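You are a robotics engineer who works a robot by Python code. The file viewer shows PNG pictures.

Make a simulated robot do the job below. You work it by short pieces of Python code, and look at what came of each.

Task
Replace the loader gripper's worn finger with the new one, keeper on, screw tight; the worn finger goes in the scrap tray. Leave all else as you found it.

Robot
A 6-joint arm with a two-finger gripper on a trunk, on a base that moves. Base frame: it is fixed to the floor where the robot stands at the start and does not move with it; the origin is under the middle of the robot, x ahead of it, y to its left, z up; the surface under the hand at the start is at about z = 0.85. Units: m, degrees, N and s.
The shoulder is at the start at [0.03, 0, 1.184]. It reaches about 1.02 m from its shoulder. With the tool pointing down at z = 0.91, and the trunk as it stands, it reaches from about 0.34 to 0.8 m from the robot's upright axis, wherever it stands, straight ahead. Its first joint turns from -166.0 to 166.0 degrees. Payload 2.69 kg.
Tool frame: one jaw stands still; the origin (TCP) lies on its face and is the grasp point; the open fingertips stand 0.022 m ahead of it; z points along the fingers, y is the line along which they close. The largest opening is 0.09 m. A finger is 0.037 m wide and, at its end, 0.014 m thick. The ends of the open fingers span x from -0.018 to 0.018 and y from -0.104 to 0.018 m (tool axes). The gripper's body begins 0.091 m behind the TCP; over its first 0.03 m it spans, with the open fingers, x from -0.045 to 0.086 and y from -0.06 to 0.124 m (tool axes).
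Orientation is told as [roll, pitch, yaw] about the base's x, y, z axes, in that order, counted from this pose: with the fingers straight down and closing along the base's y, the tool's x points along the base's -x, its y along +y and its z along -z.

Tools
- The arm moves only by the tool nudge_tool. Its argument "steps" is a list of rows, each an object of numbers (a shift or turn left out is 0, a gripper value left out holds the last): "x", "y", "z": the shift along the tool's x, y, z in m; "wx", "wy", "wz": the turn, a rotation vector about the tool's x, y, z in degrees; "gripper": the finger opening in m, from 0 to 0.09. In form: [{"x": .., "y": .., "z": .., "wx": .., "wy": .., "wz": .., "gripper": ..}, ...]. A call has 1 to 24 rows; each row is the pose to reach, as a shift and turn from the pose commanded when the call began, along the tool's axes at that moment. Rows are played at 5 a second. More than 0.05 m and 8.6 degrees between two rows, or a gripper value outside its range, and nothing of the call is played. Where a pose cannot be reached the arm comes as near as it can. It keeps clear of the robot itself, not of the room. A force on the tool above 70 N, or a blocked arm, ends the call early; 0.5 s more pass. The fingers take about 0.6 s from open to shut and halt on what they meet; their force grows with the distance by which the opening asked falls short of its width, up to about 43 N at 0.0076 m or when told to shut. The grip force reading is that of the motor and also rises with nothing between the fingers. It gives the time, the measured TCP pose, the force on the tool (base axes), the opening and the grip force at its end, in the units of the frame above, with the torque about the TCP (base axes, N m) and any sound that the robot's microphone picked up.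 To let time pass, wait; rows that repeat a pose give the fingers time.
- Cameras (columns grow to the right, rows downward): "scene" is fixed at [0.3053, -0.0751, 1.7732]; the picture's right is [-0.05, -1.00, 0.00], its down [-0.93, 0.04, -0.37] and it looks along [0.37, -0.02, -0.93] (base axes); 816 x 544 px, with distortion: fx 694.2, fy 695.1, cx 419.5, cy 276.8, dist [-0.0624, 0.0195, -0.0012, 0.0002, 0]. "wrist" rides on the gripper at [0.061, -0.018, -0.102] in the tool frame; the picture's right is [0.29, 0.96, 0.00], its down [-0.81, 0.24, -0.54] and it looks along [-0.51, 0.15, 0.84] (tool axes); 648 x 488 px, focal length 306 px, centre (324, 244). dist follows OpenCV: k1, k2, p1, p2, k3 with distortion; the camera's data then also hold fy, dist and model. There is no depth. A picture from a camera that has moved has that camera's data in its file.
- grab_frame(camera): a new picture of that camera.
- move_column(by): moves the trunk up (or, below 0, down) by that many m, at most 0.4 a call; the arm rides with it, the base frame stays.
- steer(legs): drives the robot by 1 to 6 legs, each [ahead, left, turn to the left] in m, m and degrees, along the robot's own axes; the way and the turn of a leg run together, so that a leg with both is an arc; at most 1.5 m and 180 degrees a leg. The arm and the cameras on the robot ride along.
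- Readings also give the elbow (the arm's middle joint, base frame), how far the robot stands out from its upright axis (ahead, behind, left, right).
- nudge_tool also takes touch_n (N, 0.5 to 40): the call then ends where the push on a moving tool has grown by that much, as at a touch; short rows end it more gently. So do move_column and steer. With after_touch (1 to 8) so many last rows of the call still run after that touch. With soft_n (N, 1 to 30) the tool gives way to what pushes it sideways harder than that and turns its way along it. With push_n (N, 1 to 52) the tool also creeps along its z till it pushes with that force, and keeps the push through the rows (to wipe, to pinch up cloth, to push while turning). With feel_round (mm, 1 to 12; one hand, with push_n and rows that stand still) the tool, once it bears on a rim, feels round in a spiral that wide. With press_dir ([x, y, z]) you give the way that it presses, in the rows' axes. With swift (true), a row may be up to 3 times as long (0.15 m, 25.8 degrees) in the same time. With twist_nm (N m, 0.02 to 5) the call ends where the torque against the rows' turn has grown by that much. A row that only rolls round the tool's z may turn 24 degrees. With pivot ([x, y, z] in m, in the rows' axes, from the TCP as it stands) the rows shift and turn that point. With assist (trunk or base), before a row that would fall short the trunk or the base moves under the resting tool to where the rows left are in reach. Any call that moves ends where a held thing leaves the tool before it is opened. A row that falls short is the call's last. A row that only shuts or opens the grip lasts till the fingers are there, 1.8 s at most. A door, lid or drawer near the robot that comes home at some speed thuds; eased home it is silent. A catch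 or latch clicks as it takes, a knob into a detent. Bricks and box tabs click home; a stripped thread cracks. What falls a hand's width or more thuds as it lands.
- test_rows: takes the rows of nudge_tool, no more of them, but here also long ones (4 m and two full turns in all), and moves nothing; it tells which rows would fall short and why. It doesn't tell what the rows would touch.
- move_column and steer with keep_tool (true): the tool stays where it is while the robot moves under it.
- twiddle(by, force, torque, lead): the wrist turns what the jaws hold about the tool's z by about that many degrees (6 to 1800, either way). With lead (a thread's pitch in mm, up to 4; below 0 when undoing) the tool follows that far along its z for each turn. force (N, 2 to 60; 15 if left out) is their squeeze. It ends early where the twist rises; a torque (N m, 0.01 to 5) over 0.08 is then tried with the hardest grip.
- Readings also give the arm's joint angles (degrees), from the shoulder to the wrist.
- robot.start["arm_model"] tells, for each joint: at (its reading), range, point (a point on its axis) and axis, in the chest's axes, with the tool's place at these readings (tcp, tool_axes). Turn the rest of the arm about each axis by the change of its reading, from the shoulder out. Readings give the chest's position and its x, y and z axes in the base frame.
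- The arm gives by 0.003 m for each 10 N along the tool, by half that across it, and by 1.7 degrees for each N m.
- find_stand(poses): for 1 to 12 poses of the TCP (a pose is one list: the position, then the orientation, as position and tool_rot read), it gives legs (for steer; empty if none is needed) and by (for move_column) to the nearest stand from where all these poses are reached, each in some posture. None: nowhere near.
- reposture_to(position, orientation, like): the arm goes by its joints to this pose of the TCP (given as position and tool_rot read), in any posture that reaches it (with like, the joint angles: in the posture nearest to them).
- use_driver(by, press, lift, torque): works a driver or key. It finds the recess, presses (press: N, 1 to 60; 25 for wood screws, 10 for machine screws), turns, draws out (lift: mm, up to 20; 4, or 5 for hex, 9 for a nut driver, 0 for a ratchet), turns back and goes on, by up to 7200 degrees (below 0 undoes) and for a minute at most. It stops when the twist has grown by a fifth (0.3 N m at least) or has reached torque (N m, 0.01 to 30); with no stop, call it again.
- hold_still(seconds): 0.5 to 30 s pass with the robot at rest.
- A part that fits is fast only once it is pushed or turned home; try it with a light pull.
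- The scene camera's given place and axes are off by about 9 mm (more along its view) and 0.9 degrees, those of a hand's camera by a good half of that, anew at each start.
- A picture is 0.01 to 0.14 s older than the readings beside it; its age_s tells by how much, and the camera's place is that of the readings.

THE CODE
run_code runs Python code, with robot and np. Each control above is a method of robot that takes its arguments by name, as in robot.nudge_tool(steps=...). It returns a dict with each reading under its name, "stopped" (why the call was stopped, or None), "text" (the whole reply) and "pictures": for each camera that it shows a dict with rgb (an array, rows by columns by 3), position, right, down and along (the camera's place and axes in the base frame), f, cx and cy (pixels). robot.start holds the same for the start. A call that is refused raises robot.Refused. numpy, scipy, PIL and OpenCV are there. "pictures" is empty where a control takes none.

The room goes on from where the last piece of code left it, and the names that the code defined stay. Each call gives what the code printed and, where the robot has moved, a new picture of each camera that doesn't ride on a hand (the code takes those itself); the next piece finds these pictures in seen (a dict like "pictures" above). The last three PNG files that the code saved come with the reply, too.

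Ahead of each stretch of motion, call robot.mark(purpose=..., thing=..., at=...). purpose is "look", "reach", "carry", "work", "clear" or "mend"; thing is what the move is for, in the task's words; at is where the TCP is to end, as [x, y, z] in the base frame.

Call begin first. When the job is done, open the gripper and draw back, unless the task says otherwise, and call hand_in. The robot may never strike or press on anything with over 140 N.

Request:
begin()

```text
The code runs in /workdir/runs/start0.
time_s: 0.0
position: [0.4745, -0.189, 1.1423]
tool_rot: [0.1, 0.1, 0.1]
wrist_force: [-0.3, -0.1, -0.3]
torque: [0.02, -0.01, -0.01]
grip_width: 0.0901
grip_force: 0.1
joint angles: [23.0, 16.1, 0.0, 108.6, 0.0, 55.2, -23.1]
elbow: [0.1684, -0.0599, 1.5642]
trunk travel left (down, up): [-0.252, 0.288]
robot x, y, heading: [-0.004, 0.0029, 0.2]
stands out: [0.534, 0.27, 0.27, 0.296]
chest position: [0.0033, -0.001, 1.1823]
chest axes: [[1.0, 0.0, -0.0024], [0.0, 1.0, 0.0009], [0.0024, -0.0009, 1.0]]
at 0 s; pictures: scene
```

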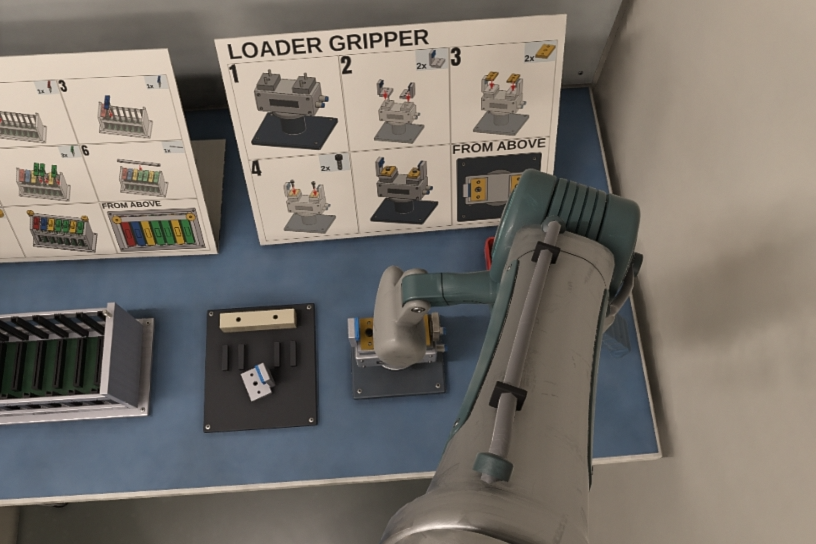

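```python
from PIL import Image
import cv2
print(robot.start.keys())
print(robot.start['arm_model'])
def save(p,name,crop=None,scale=1):
    im=Image.fromarray(p['rgb'] if isinstance(p,dict) else p)
    if crop: im=im.crop(crop)
    if scale!=1: im=im.resize((int(im.width*scale),int(im.height*scale)),Image.BICUBIC)
    im.save(name)
r=robot.grab_frame(camera='wrist')
print(r['text'])
w0=r['pictures']['wrist']
print({k:v for k,v in w0.items() if k!='rgb'})
s0=robot.grab_frame(camera='scene')['pictures']['scene']
print({k:v for k,v in s0.items() if k!='rgb'})
save(w0,'w.png',scale=2)
save(s0,'s1.png',(210,10,580,250),4)
save(s0,'s2.png',(190,230,660,450),3.2)
```

```text
dict_keys(['stopped', 'text', 'time_s', 'position', 'tool_rot', 'wrist_force', 'torque', 'grip_width', 'grip_force', 'joint angles', 'elbow', 'trunk travel left (down, up)', 'robot x, y, heading', 'stands out', 'chest position', 'chest axes', 'pictures', 'arm_model'])
{'at': [23.04, 16.06, 0.0, 108.63, 0.03, 55.24, -23.06], 'range': [[-164.0, 164.0], [-84.0, 118.0], [0.0, 0.0], [2.0, 147.0], [-164.0, 164.0], [-115.0, 115.0], [-172.0, 172.0]], 'point': [[0.0276, 0.0009, -0.1724], [0.0272, 0.001, 0.0007], [0.0578, -0.012, 0.1178], [0.1645, -0.0574, 0.38], [0.2759, -0.1048, 0.3446], [0.4689, -0.1869, 0.2002], [0.4692, -0.187, 0.1302]], 'axis': [[0.0024, -0.0009, -1.0], [0.3914, 0.9202, 0.0001], [0.0, 0.0, 0.0], [0.3914, 0.9202, 0.0001], [0.758, -0.3223, -0.567], [0.3917, 0.9201, 0.0005], [0.0038, -0.001, -1.0]], 'slides': [False, False, False, False, False, False, False], 'tcp': [0.4698, -0.1871, -0.0378], 'tool_axes': [[-1.0, 0.0, -0.0038], [0.0, 1.0, -0.001], [0.0038, -0.001, -1.0]]}
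taken
{'position': array([ 0.416 , -0.2067,  1.245 ]), 'right': array([-0.2876,  0.9577,  0.0012]), 'down': array([0.8091, 0.2423, 0.5353]), 'along': array([ 0.5124,  0.1549, -0.8447]), 'f': 306.5, 'cx': 324.0, 'cy': 244.0, 'age_s': 0.043}
{'position': array([ 0.3053, -0.0751,  1.7732]), 'right': array([-0.0483, -0.9988,  0.    ]), 'down': array([-0.9274,  0.0449, -0.3714]), 'along': array([ 0.371 , -0.0179, -0.9285]), 'f': 694.2, 'cx': 419.5, 'cy': 276.8, 'fy': 695.1, 'dist': array([-0.0624,  0.0195, -0.0012,  0.0002,  0.    ]), 'model': 'radial', 'age_s': 0.049}
at 0 s; pictures: w.png, s1.png, s2.png
```

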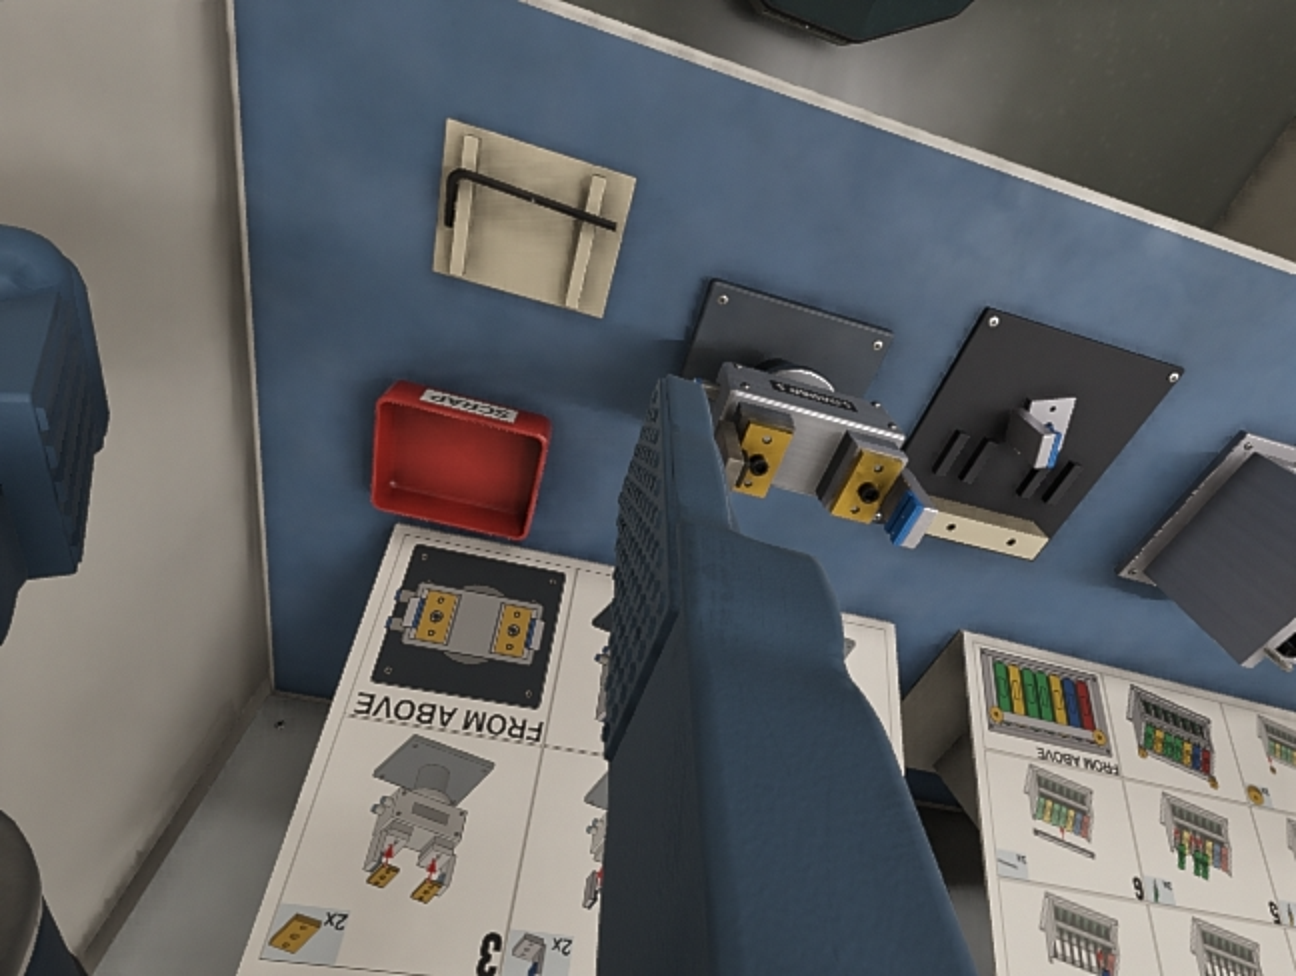

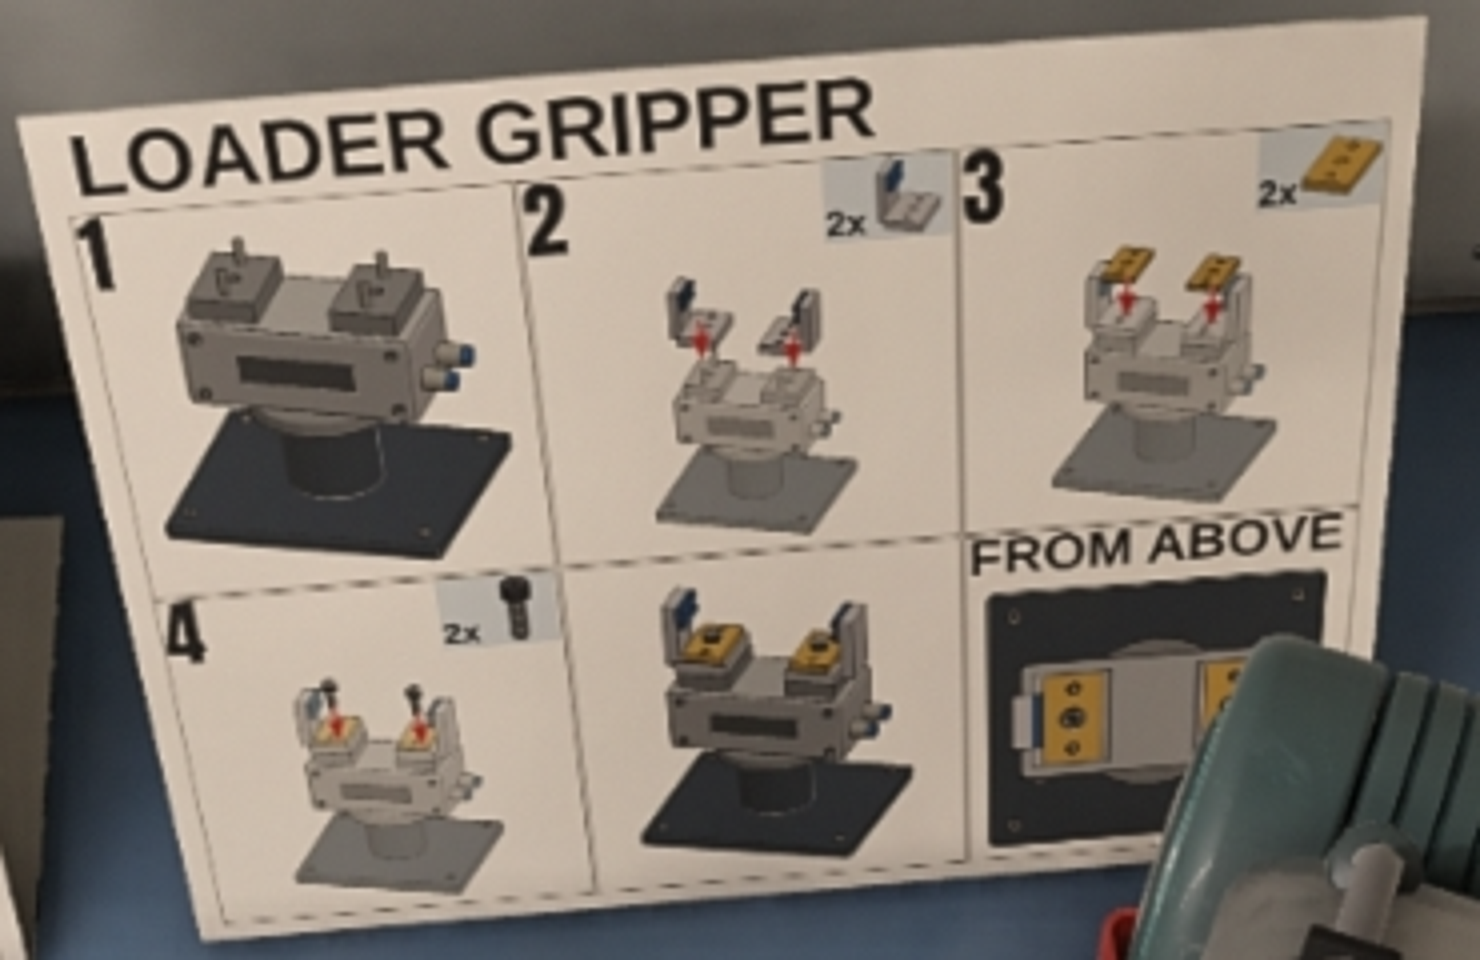

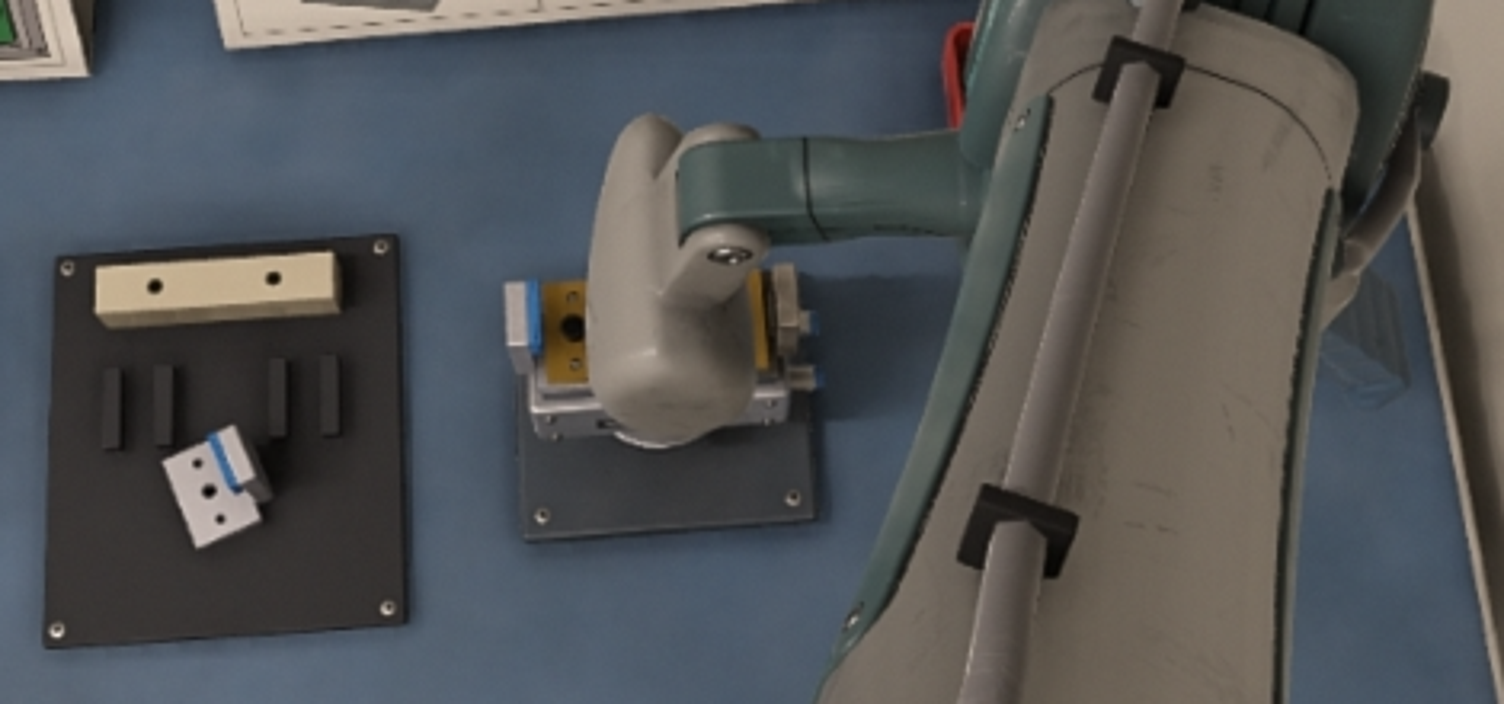

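```python
def multi(cam,n=6):
    ps=[robot.grab_frame(camera=cam)['pictures'][cam] for _ in range(n)]
    p=dict(ps[-1]); p['rgb']=np.mean([q['rgb'].astype(float) for q in ps],0).round().astype(np.uint8); return p
w0=multi('wrist'); s0=multi('scene')
def zoom(p,name,crop,scale,step=10):
    from PIL import ImageDraw
    im=Image.fromarray(p['rgb']).crop(crop)
    im=im.resize((int(im.width*scale),int(im.height*scale)),Image.BICUBIC)
    d=ImageDraw.Draw(im)
    for x in range((crop[0]//step+1)*step,crop[2],step):
        X=(x+0.5-crop[0])*scale; d.line([(X,0),(X,8)],fill=(255,255,0)); d.text((X-8,9),str(x),fill=(255,255,0))
    for y in range((crop[1]//step+1)*step,crop[3],step):
        Y=(y+0.5-crop[1])*scale; d.line([(0,Y),(8,Y)],fill=(255,255,0)); d.text((10,Y-5),str(y),fill=(255,255,0))
    im.save(name)
zoom(w0,'a.png',(330,130,490,290),7)
zoom(w0,'b.png',(200,45,330,170),8)
zoom(s0,'c.png',(195,290,470,440),5.5)
```

```text
at 0 s; pictures: a.png, b.png, c.png
```

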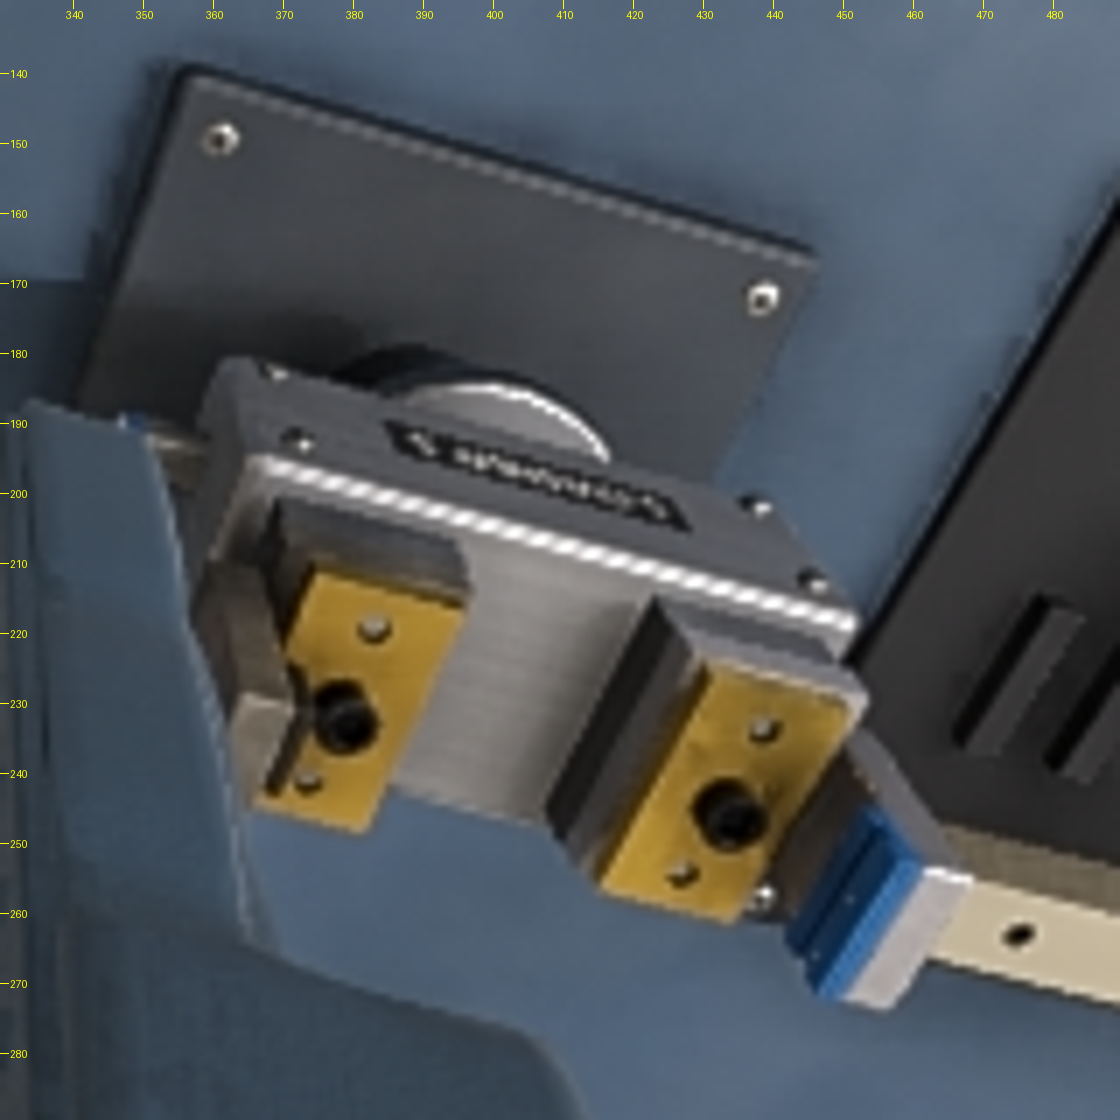

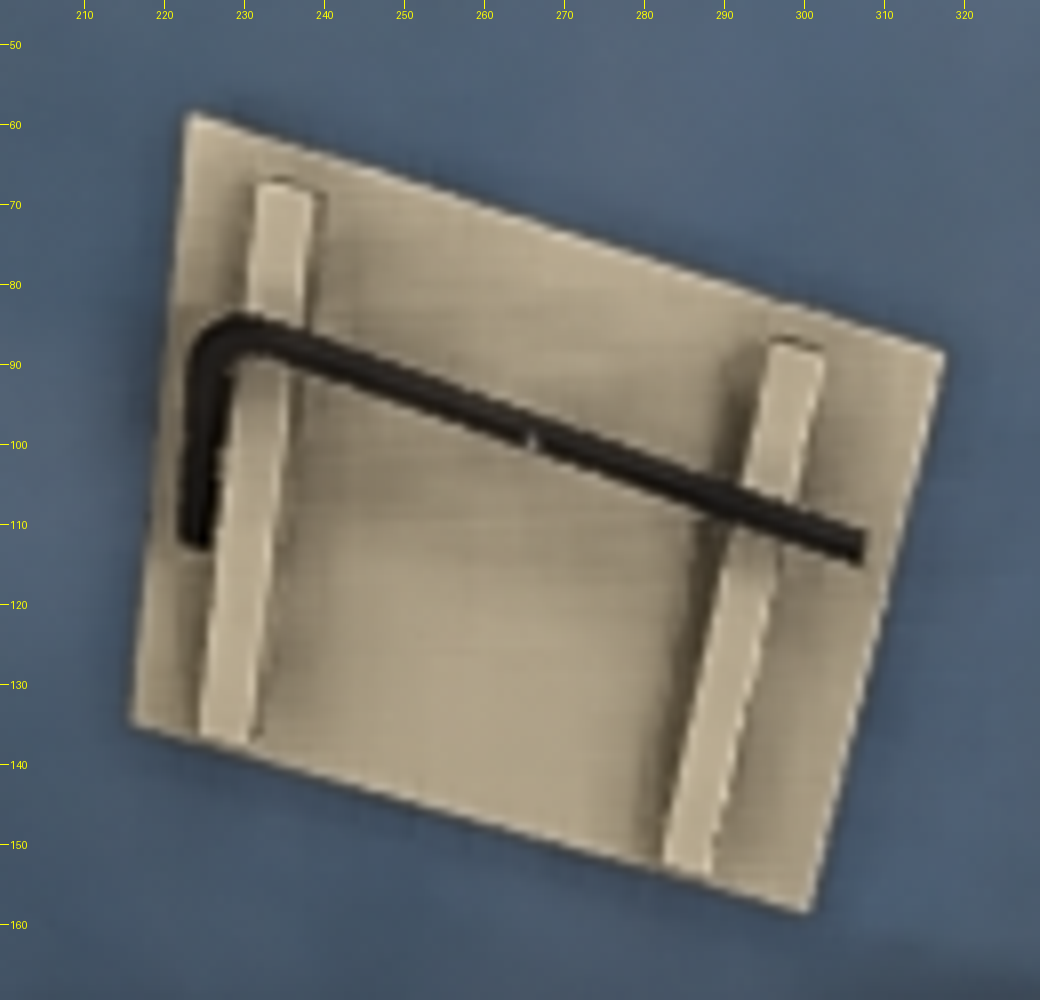

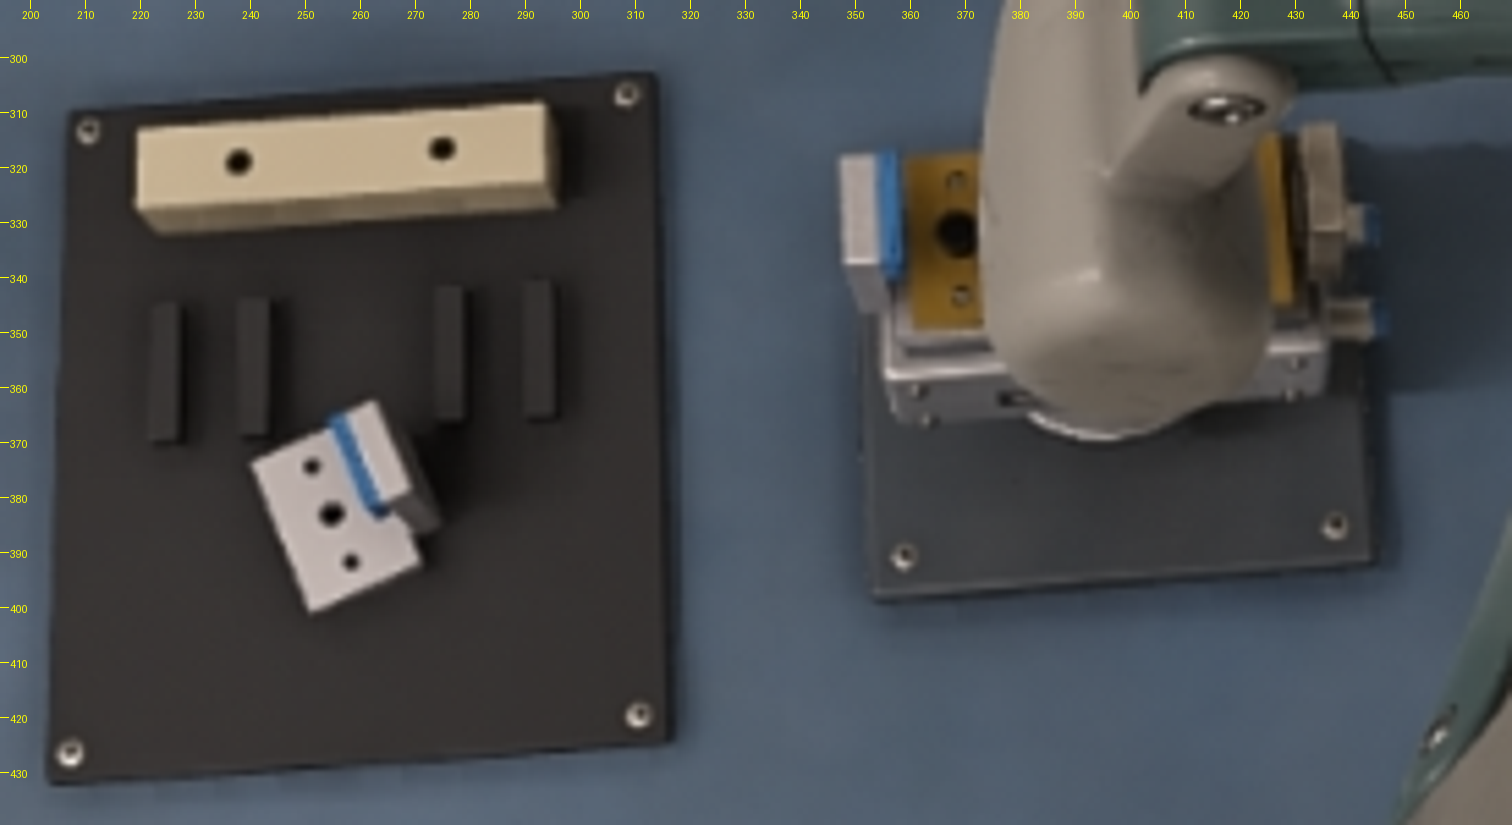

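```python
from scipy.spatial.transform import Rotation as Rot
from scipy.optimize import least_squares
np.set_printoptions(precision=4,suppress=True,linewidth=150)
def ray(p,uv):
    u,v=uv
    if 'dist' in p:
        K=np.array([[p['f'],0,p['cx']],[0,p['fy'],p['cy']],[0,0,1]])
        x,y=cv2.undistortPoints(np.array([[[u,v]]],float),K,np.array(p['dist']))[0,0]
    else: x,y=(u-p['cx'])/p['f'],(v-p['cy'])/p['f']
    d=x*p['right']+y*p['down']+p['along']; return np.array(p['position']),d/np.linalg.norm(d)
def onz(p,uv,z):
    o,d=ray(p,uv); return o+d*(z-o[2])/d[2]
def tri(*obs):
    A=np.zeros((3,3));b=np.zeros(3);rs=[ray(p,uv) for p,uv in obs]
    for o,d in rs:
        M=np.eye(3)-np.outer(d,d);A+=M;b+=M@o
    X=np.linalg.solve(A,b)
    return X,[round(float(np.linalg.norm(np.cross(X-o,d))),4) for o,d in rs]
zoom(w0,'a.png',(440,140,610,290),7)
for n,a,b in [('plateR',(361,149.3),(437.3,385.1)),('plateL',(438.3,172),(358.8,390.6)),('screwL',(433.8,246.2),(368.7,331.7)),('pinLn',(438.4,233.6),(369.2,343.3)),('pinLf',(426.9,254.3),(368.5,322.2))]:
    print(n,tri((w0,a),(s0,b)))
for n,a in [('bend',(226,85)),('long',(307.3,113)),('short',(224,113)),('c1',(223,58.5)),('c2',(317.5,88.5)),('c3',(301,158.5)),('c4',(216,135))]:
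    print(n,onz(w0,a,0.855),onz(w0,a,0.875))
zoom(w0,'b.png',(170,260,300,380),8)
```

```text
plateR (array([ 0.5307, -0.1126,  0.7608]), [0.0054, 0.0054])
plateL (array([0.5184, 0.0001, 0.8054]), [0.0048, 0.0048])
screwL (array([ 0.5681, -0.0238,  0.9373]), [0.0001, 0.0001])
pinLn (array([ 0.554 , -0.0236,  0.9316]), [0.0007, 0.0007])
pinLf (array([ 0.5826, -0.0237,  0.9332]), [0.0006, 0.0006])
bend [ 0.4801 -0.3029  0.855 ] [ 0.4768 -0.298   0.875 ]
long [ 0.4822 -0.207   0.855 ] [ 0.4788 -0.207   0.875 ]
short [ 0.5106 -0.3015  0.855 ] [ 0.5057 -0.2967  0.875 ]
c1 [ 0.4552 -0.3092  0.855 ] [ 0.4532 -0.304   0.875 ]
c2 [ 0.4537 -0.2026  0.855 ] [ 0.4518 -0.2028  0.875 ]
c3 [ 0.5369 -0.2006  0.855 ] [ 0.5307 -0.201   0.875 ]
c4 [ 0.5388 -0.3079  0.855 ] [ 0.5325 -0.3027  0.875 ]
at 0 s; pictures: a.png, b.png
```

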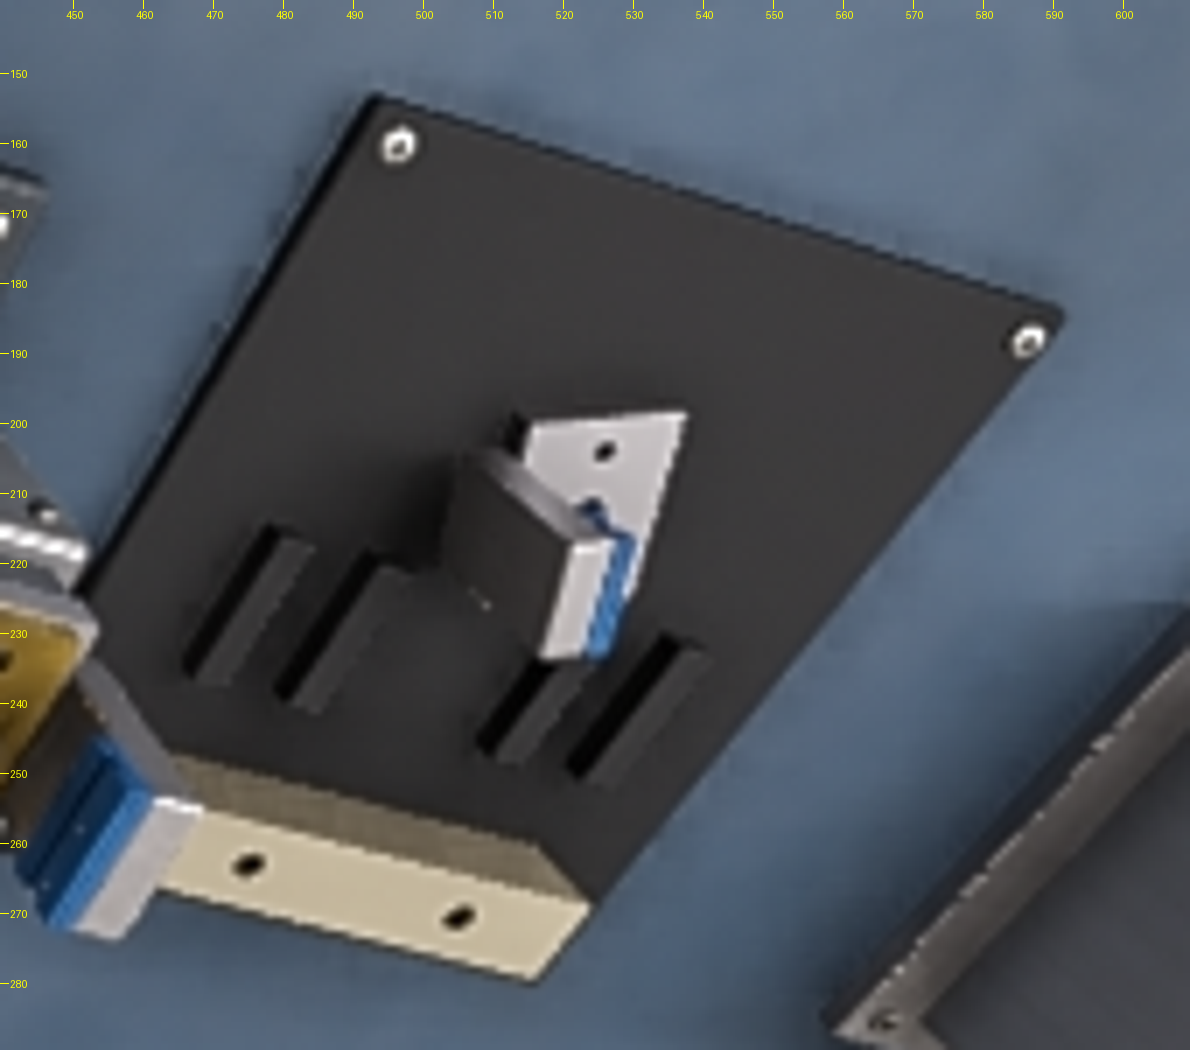

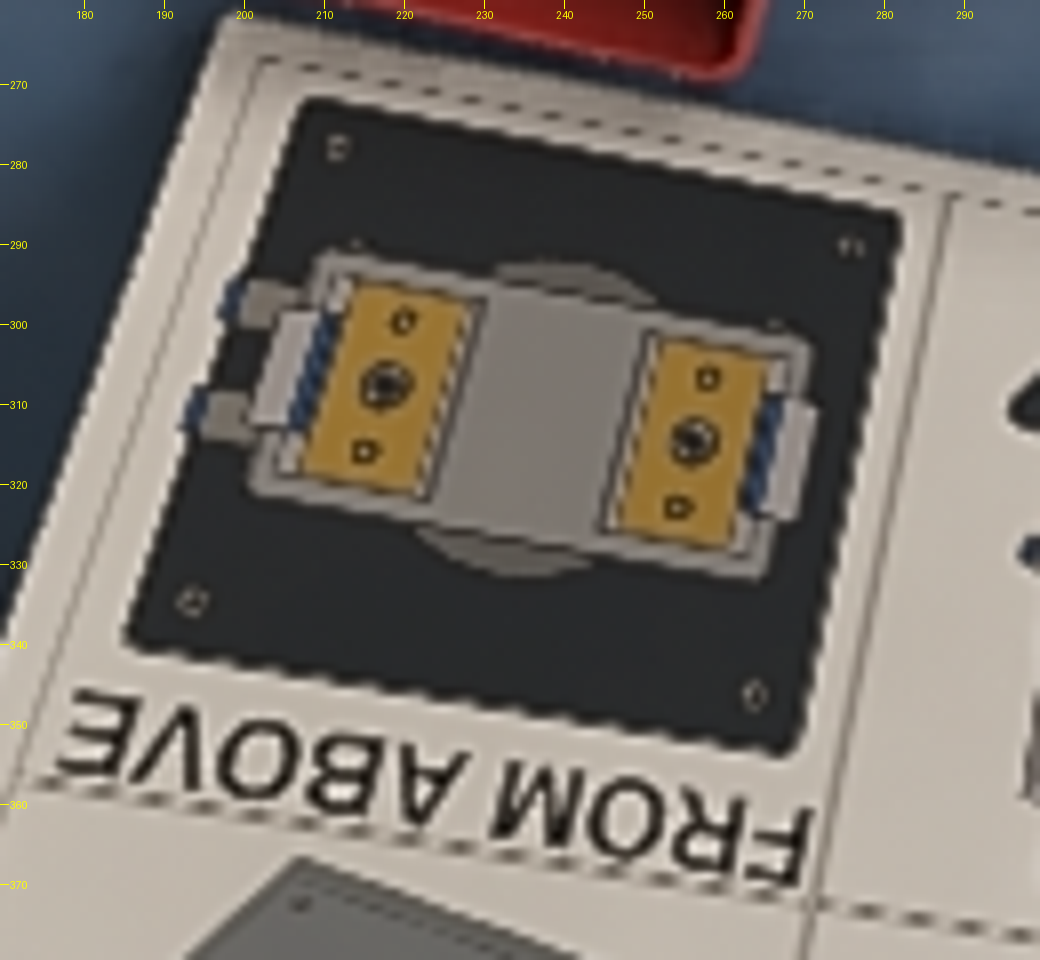

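```python
R0=np.diag([-1.,1,-1])
def Rrpy(rpy): return Rot.from_euler('xyz',rpy,degrees=True).as_matrix()@R0
def rpy(R): return Rot.from_matrix(R@R0).as_euler('xyz',degrees=True)
def rv(v): return Rot.from_rotvec(np.radians(v)).as_matrix()
def Rz(a): return rv([0,0,a])
def Rx(a): return rv([a,0,0])
def Ry(a): return rv([0,a,0])
AM=robot.start['arm_model']
chest=np.array(robot.start['chest position']); CA=np.array(robot.start['chest axes']).T
def fk(q,full=False):
    T=np.eye(4);pts=[]
    for i in range(7):
        a=np.array(AM['axis'][i]);p=np.array(AM['point'][i])
        pts.append(chest+CA@(T[:3,:3]@p+T[:3,3]))
        if np.linalg.norm(a)<.5: continue
        R=rv(a/np.linalg.norm(a)*(q[i]-AM['at'][i]));M=np.eye(4);M[:3,:3]=R;M[:3,3]=p-R@p;T=T@M
    P=chest+CA@(T[:3,:3]@np.array(AM['tcp'])+T[:3,3]);R=CA@T[:3,:3]@np.array(AM['tool_axes']).T
    return (P,R,pts) if full else (P,R)
idx=[0,1,3,4,5,6]
def ik(P,R,q0):
    def f(x):
        q=np.zeros(7);q[idx]=x;p,r=fk(q)
        return np.r_[(p-P)*100,Rot.from_matrix(r@R.T).as_rotvec()*30]
    s=least_squares(f,np.array(q0,float)[idx]);q=np.zeros(7);q[idx]=s.x;return q,s.cost
q0=robot.start['joint angles']
print(fk(q0,True))
for n,a,b in [('plateR',(361,149.3),(437.3,385.1)),('plateL',(438.3,172),(358.8,390.6)),('matR',(496.3,160.2),(310.6,419.3)),('matL',(586.4,188.3),(207.4,426.3))]:
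    print(n,onz(w0,a,.857),onz(s0,b,.857))
print('table right edge',onz(w0,(113,5),.85),onz(w0,(134,340),.85),onz(s0,(661,456),.85),onz(s0,(591,87),.85))
print('holes',onz(w0,(475,263),.88),onz(w0,(505,270.5),.88),onz(s0,(275,316.5),.88),onz(s0,(238,319),.88))
for yaw in (-90,90):
    R=Rx(25)@Rz(yaw)@R0; q,c=ik([.48,-.27,.885],R,np.array(q0)+[0,0,0,0,0,0,-yaw]);print(yaw,q.round(),c,fk(q,True)[2][5])
for al in (-30,-15,0,15,30):
    R=Rz(al)@Ry(-65)@R0; q,c=ik([.6,.11,.93],R,q0);print('down',al,q.round(),round(c,4),fk(q,True)[2][5])
save(s0,'a.png',(0,270,200,450),5)
save(w0,'b.png',(0,90,200,488),3)
```

```text
(array([ 0.4734, -0.188 ,  1.143 ]), array([[-1.    , -0.0017,  0.0017],
       [-0.0017,  1.    , -0.0007],
       [-0.0017, -0.0007, -1.    ]]), [array([0.0305, 0.0001, 1.0098]), array([ 0.0305, -0.    ,  1.1829]), array([ 0.0615, -0.0131,  1.2999]), array([ 0.169 , -0.0587,  1.5617]), array([ 0.2803, -0.106 ,  1.526 ]), array([ 0.473 , -0.1879,  1.381 ]), array([ 0.4732, -0.1879,  1.311 ])])
plateR [ 0.5035 -0.1315  0.857 ] [ 0.5142 -0.109   0.857 ]
plateL [ 0.502  -0.0246  0.857 ] [ 0.5118 -0.0038  0.857 ]
matR [0.4667 0.0389 0.857 ] [0.4762 0.0605 0.857 ]
matL [0.4651 0.1771 0.857 ] [0.4727 0.1971 0.857 ]
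table right edge [ 0.4409 -0.4235  0.85  ] [ 0.9662 -0.4182  0.85  ] [ 0.406  -0.3972  0.85  ] [ 0.9912 -0.3866  0.85  ]
holes [0.6054 0.0821 0.88  ] [0.6048 0.1325 0.88  ] [0.6137 0.1066 0.88  ] [0.6124 0.1571 0.88  ]
-90 [40. 53.  0. 94. 25. 52. 32.] 1.6118251205707612e-24 [ 0.4799 -0.3706  1.1007]
90 [  39.   53.    0.   94.   25.   52. -148.] 1.6368098433216191e-24 [ 0.4801 -0.3705  1.1007]
down -30 [-30.  53.   0. 119.  63. -61.  -8.] 0.0 [0.4132 0.2178 1.0306]
down -15 [-25.  52.   0. 126.  40. -63.  -2.] 0.0 [0.3916 0.1658 1.0306]
down 0 [-17.  51.   0. 130.  17. -66.   1.] 0.0 [0.3843 0.1099 1.0306]
down 15 [ -9.  51.   0. 131.  -6. -67.  -0.] 0.0 [0.3917 0.0541 1.0306]
down 30 [ -0.  51.   0. 128. -30. -65.   0.] 0.0 [0.4132 0.0021 1.0306]
at 0 s; pictures: a.png, b.png
```

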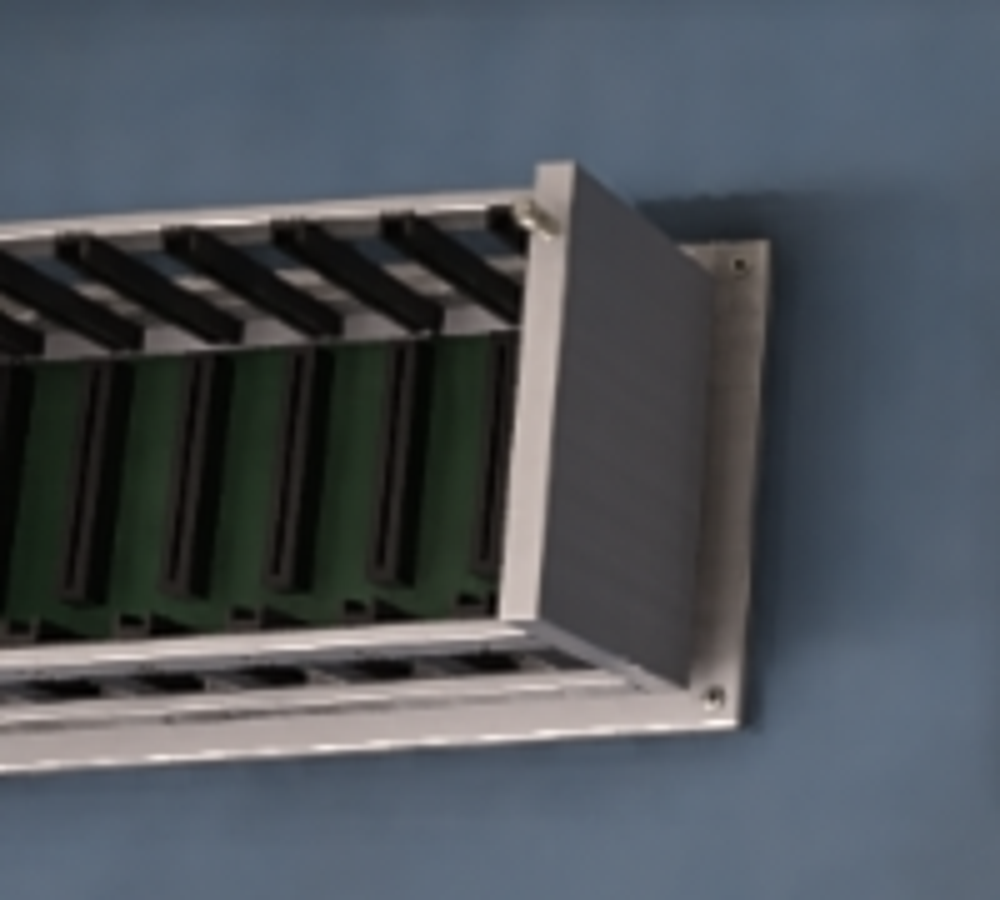

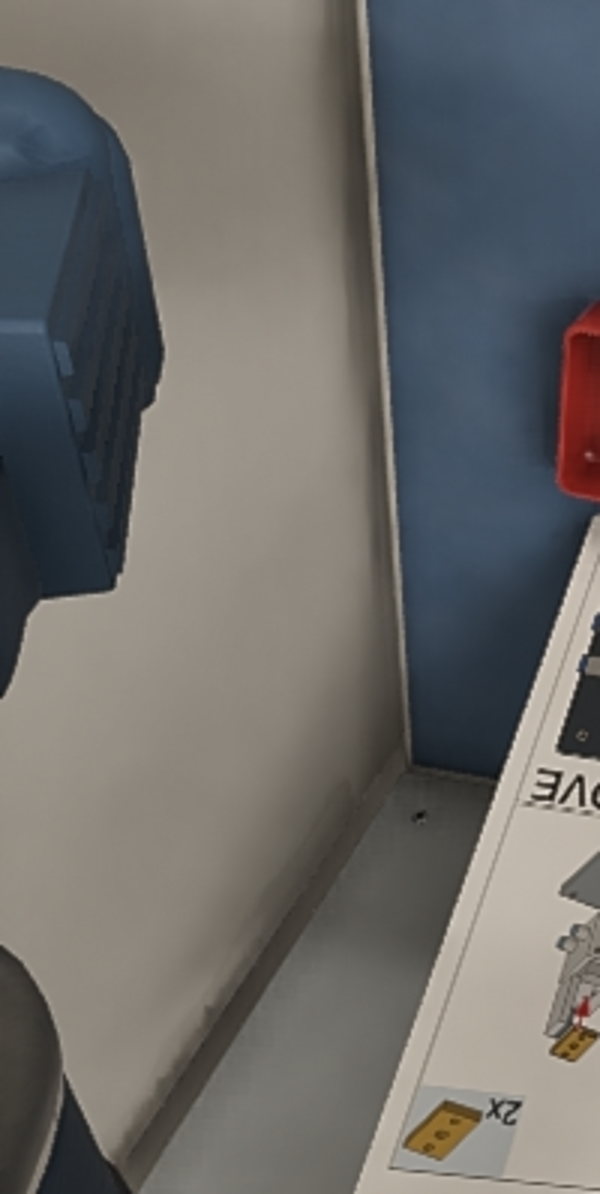

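```python
RM=Rrpy(robot.start['tool_rot']).T@np.c_[w0['right'],w0['down'],w0['along']]
tM=Rrpy(robot.start['tool_rot']).T@(w0['position']-np.array(robot.start['position']))
print(RM,tM)
last=robot.start
V={'w0':w0}; SV={'s0':s0}; w0['P']=np.array(last['position']); w0['R']=Rrpy(last['tool_rot'])
def pose(): return np.array(last['position']),Rrpy(last['tool_rot'])
def rep(r):
    global last
    last=r
    print({k:r.get(k) for k in ('time_s','stopped','position','tool_rot','wrist_force','torque','grip_width','grip_force','joint angles')})
    std=('time_s','position','tool_rot','wrist_force','torque','grip_width','grip_force','joint angles','elbow','trunk travel','robot x','stands out','chest')
    ex=[l for l in r['text'].split('\n') if not l.startswith(std)]
    if ex: print('  ',ex)
    return r
def row(P0,Rr,P,R,g=None):
    d=Rr.T@(np.array(P)-P0); w=np.degrees(Rot.from_matrix(Rr.T@R).as_rotvec())
    o=dict(x=float(d[0]),y=float(d[1]),z=float(d[2]),wx=float(w[0]),wy=float(w[1]),wz=float(w[2]))
    if g is not None: o['gripper']=float(g)
    return o
def plan(wps,g=None,dmax=.035,amax=7.5,nmin=2,blend=True):
    # wps: list of (P,R); smooth path through them
    P0,Rr=pose(); pts=[(P0,Rr)]+[(np.array(p,float),r) for p,r in wps]
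    dense=[]
    for (a,Ra),(b,Rb) in zip(pts[:-1],pts[1:]):
        w=Rot.from_matrix(Ra.T@Rb).as_rotvec()
        L=max(np.linalg.norm(b-a)/dmax,np.degrees(np.linalg.norm(w))/amax); n=max(2,int(L*20))
        for t in np.arange(n)/n: dense.append((a+(b-a)*t,Ra@Rot.from_rotvec(w*t).as_matrix()))
    dense.append(pts[-1])
    k=30 if blend else 1
    k=min(k,len(dense))
    pad=[dense[0]]*(k-1)+dense+[dense[-1]]*(k-1); M=len(pad)-k+1
    n=max(nmin,int(np.ceil(M/20))); out=[]
    g0=last['grip_width']
    for i in range(1,n+1):
        j=int(round((M-1)*i/n)); seg=pad[j:j+k]
        P=np.mean([s[0] for s in seg],0); R=Rot.from_matrix(np.array([s[1] for s in seg])).mean().as_matrix()
        out.append((P,R,None if g is None else float(np.clip(g0+(g-g0)*min(1,1.3*i/n),0,.09))))
    return out
def go(wps,g=None,dmax=.035,amax=7.5,nmin=2,test=False,blend=True,**kw):
    pl=plan(wps,g,dmax,amax,nmin,blend); P0,Rr=pose()
    if test:
        st=max(1,int(np.ceil(len(pl)/24))); print(len(pl),robot.test_rows(steps=[row(P0,Rr,*x) for x in pl[::-1][::st][::-1]])['text']); return
    nch=int(np.ceil(len(pl)/24)); sz=int(np.ceil(len(pl)/nch))
    for c in range(nch):
        ch=pl[c*sz:(c+1)*sz]
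        r=robot.nudge_tool(steps=[row(P0,Rr,*x) for x in ch],**kw)
        P0,Rr=ch[-1][:2]
        if r['stopped']: break
    return rep(r)
def snap(name,n=6):
    p=multi('wrist',n); p['P'],p['R']=pose(); V[name]=p; return p
robot.mark(purpose='reach',thing='hex key',at=[0.482,-0.268,0.885])
go([([0.478,-0.222,1.04],Rx(5)@Rz(-40)@R0)],g=0.06)
save(snap('w1'),'a.png',scale=2)
```

```text
[[ 0.2859 -0.8086 -0.5141]
 [ 0.9582  0.2418  0.1525]
 [ 0.001  -0.5363  0.8441]] [ 0.0587 -0.0174 -0.1026]
{'time_s': 2.8, 'stopped': None, 'position': [0.4779, -0.2217, 1.0412], 'tool_rot': [3.7, 3.1, -40.0], 'wrist_force': [-1.0, 0.3, 0.8], 'torque': [0.0, 0.0, 0.01], 'grip_width': 0.0588, 'grip_force': 0.2, 'joint angles': [28.5, 27.1, 0.0, 109.7, 6.0, 45.5, 7.3]}
   ["joints allow a turn about the tool's z of: [160.0, -180.0]"]
at 3 s; pictures: scene, a.png
```

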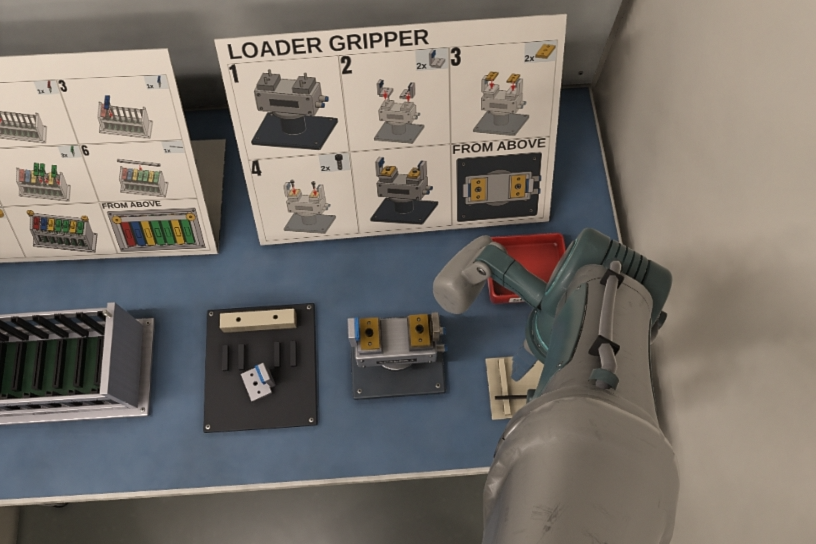

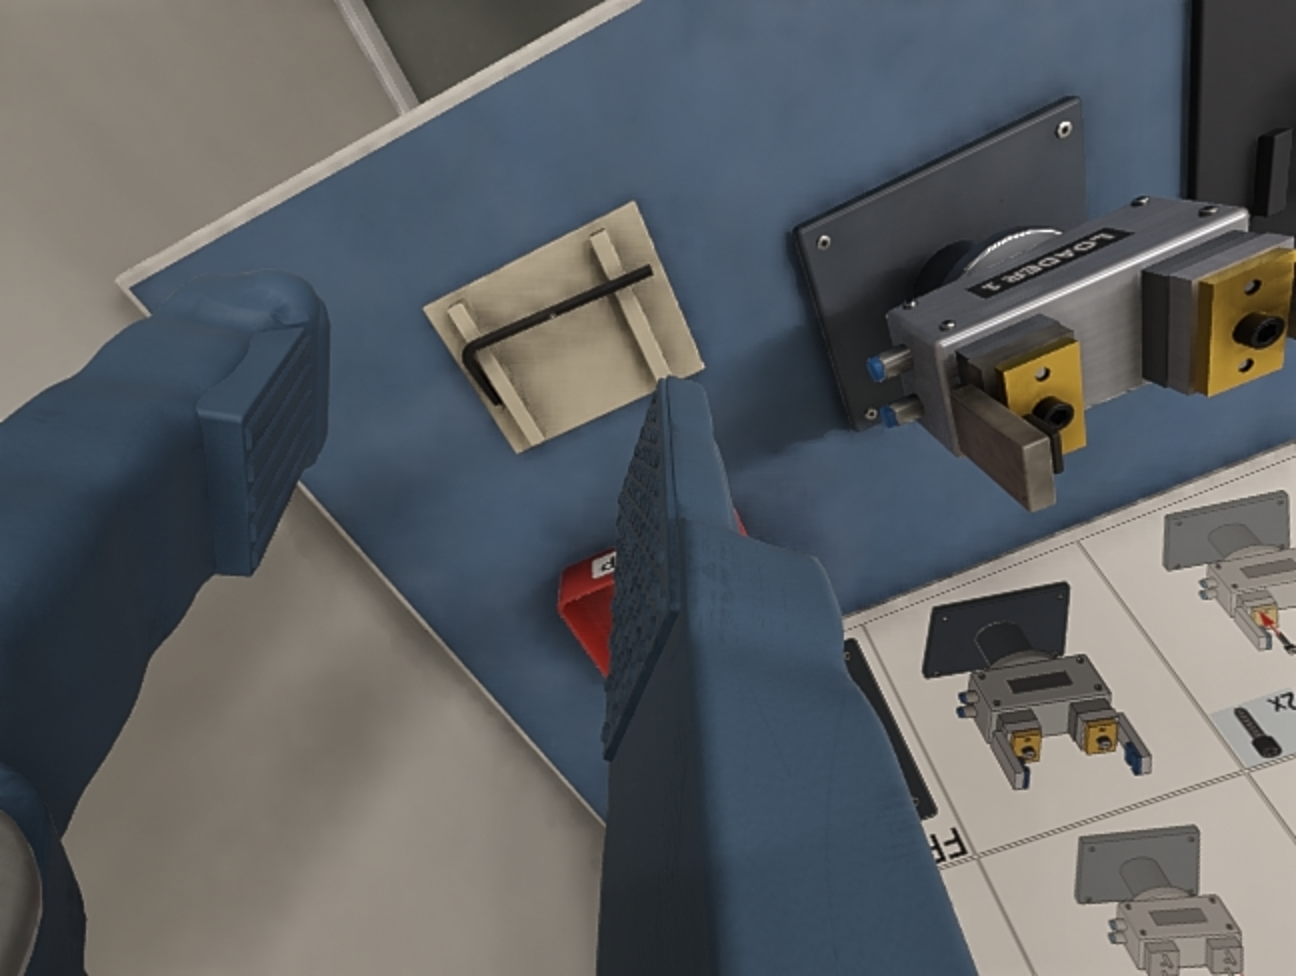

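```python
w1=V['w1']; s1=multi('scene'); SV['s1']=s1
def mount(p): return p['R'].T@np.c_[p['right'],p['down'],p['along']], p['R'].T@(p['position']-p['P'])
print(mount(w1)); print(last['text']); print(fk(last['joint angles']))
zoom(w1,'a.png',(390,40,648,265),5.5)
zoom(w1,'b.png',(200,90,380,240),7)
zoom(s1,'c.png',(340,295,550,430),7)
```

```text
(array([[ 0.2882, -0.8091, -0.5121],
       [ 0.9577,  0.2434,  0.1543],
       [-0.0001, -0.5349,  0.8449]]), array([ 0.0595, -0.0186, -0.103 ]))
time_s: 2.8
position: [0.4779, -0.2217, 1.0412]
tool_rot: [3.7, 3.1, -40.0]
wrist_force: [-1.0, 0.3, 0.8]
torque: [0.0, 0.0, 0.01]
grip_width: 0.0588
grip_force: 0.2
joint angles: [28.5, 27.1, 0.0, 109.7, 6.0, 45.5, 7.3]
elbow: [0.2215, -0.1044, 1.526]
joints allow a turn about the tool's z of: [160.0, -180.0]
trunk travel left (down, up): [-0.252, 0.288]
robot x, y, heading: [-0.004, 0.0029, 0.2]
stands out: [0.592, 0.27, 0.27, 0.302]
chest position: [0.0036, -0.0014, 1.1823]
chest axes: [[1.0, 0.0, -0.0026], [0.0, 1.0, 0.0012], [0.0026, -0.0012, 1.0]]
(array([ 0.4751, -0.2211,  1.043 ]), array([[-0.765 ,  0.644 ,  0.0029],
       [ 0.6419,  0.7622,  0.0833],
       [ 0.0514,  0.0656, -0.9965]]))
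at 3 s; pictures: a.png, b.png, c.png
```

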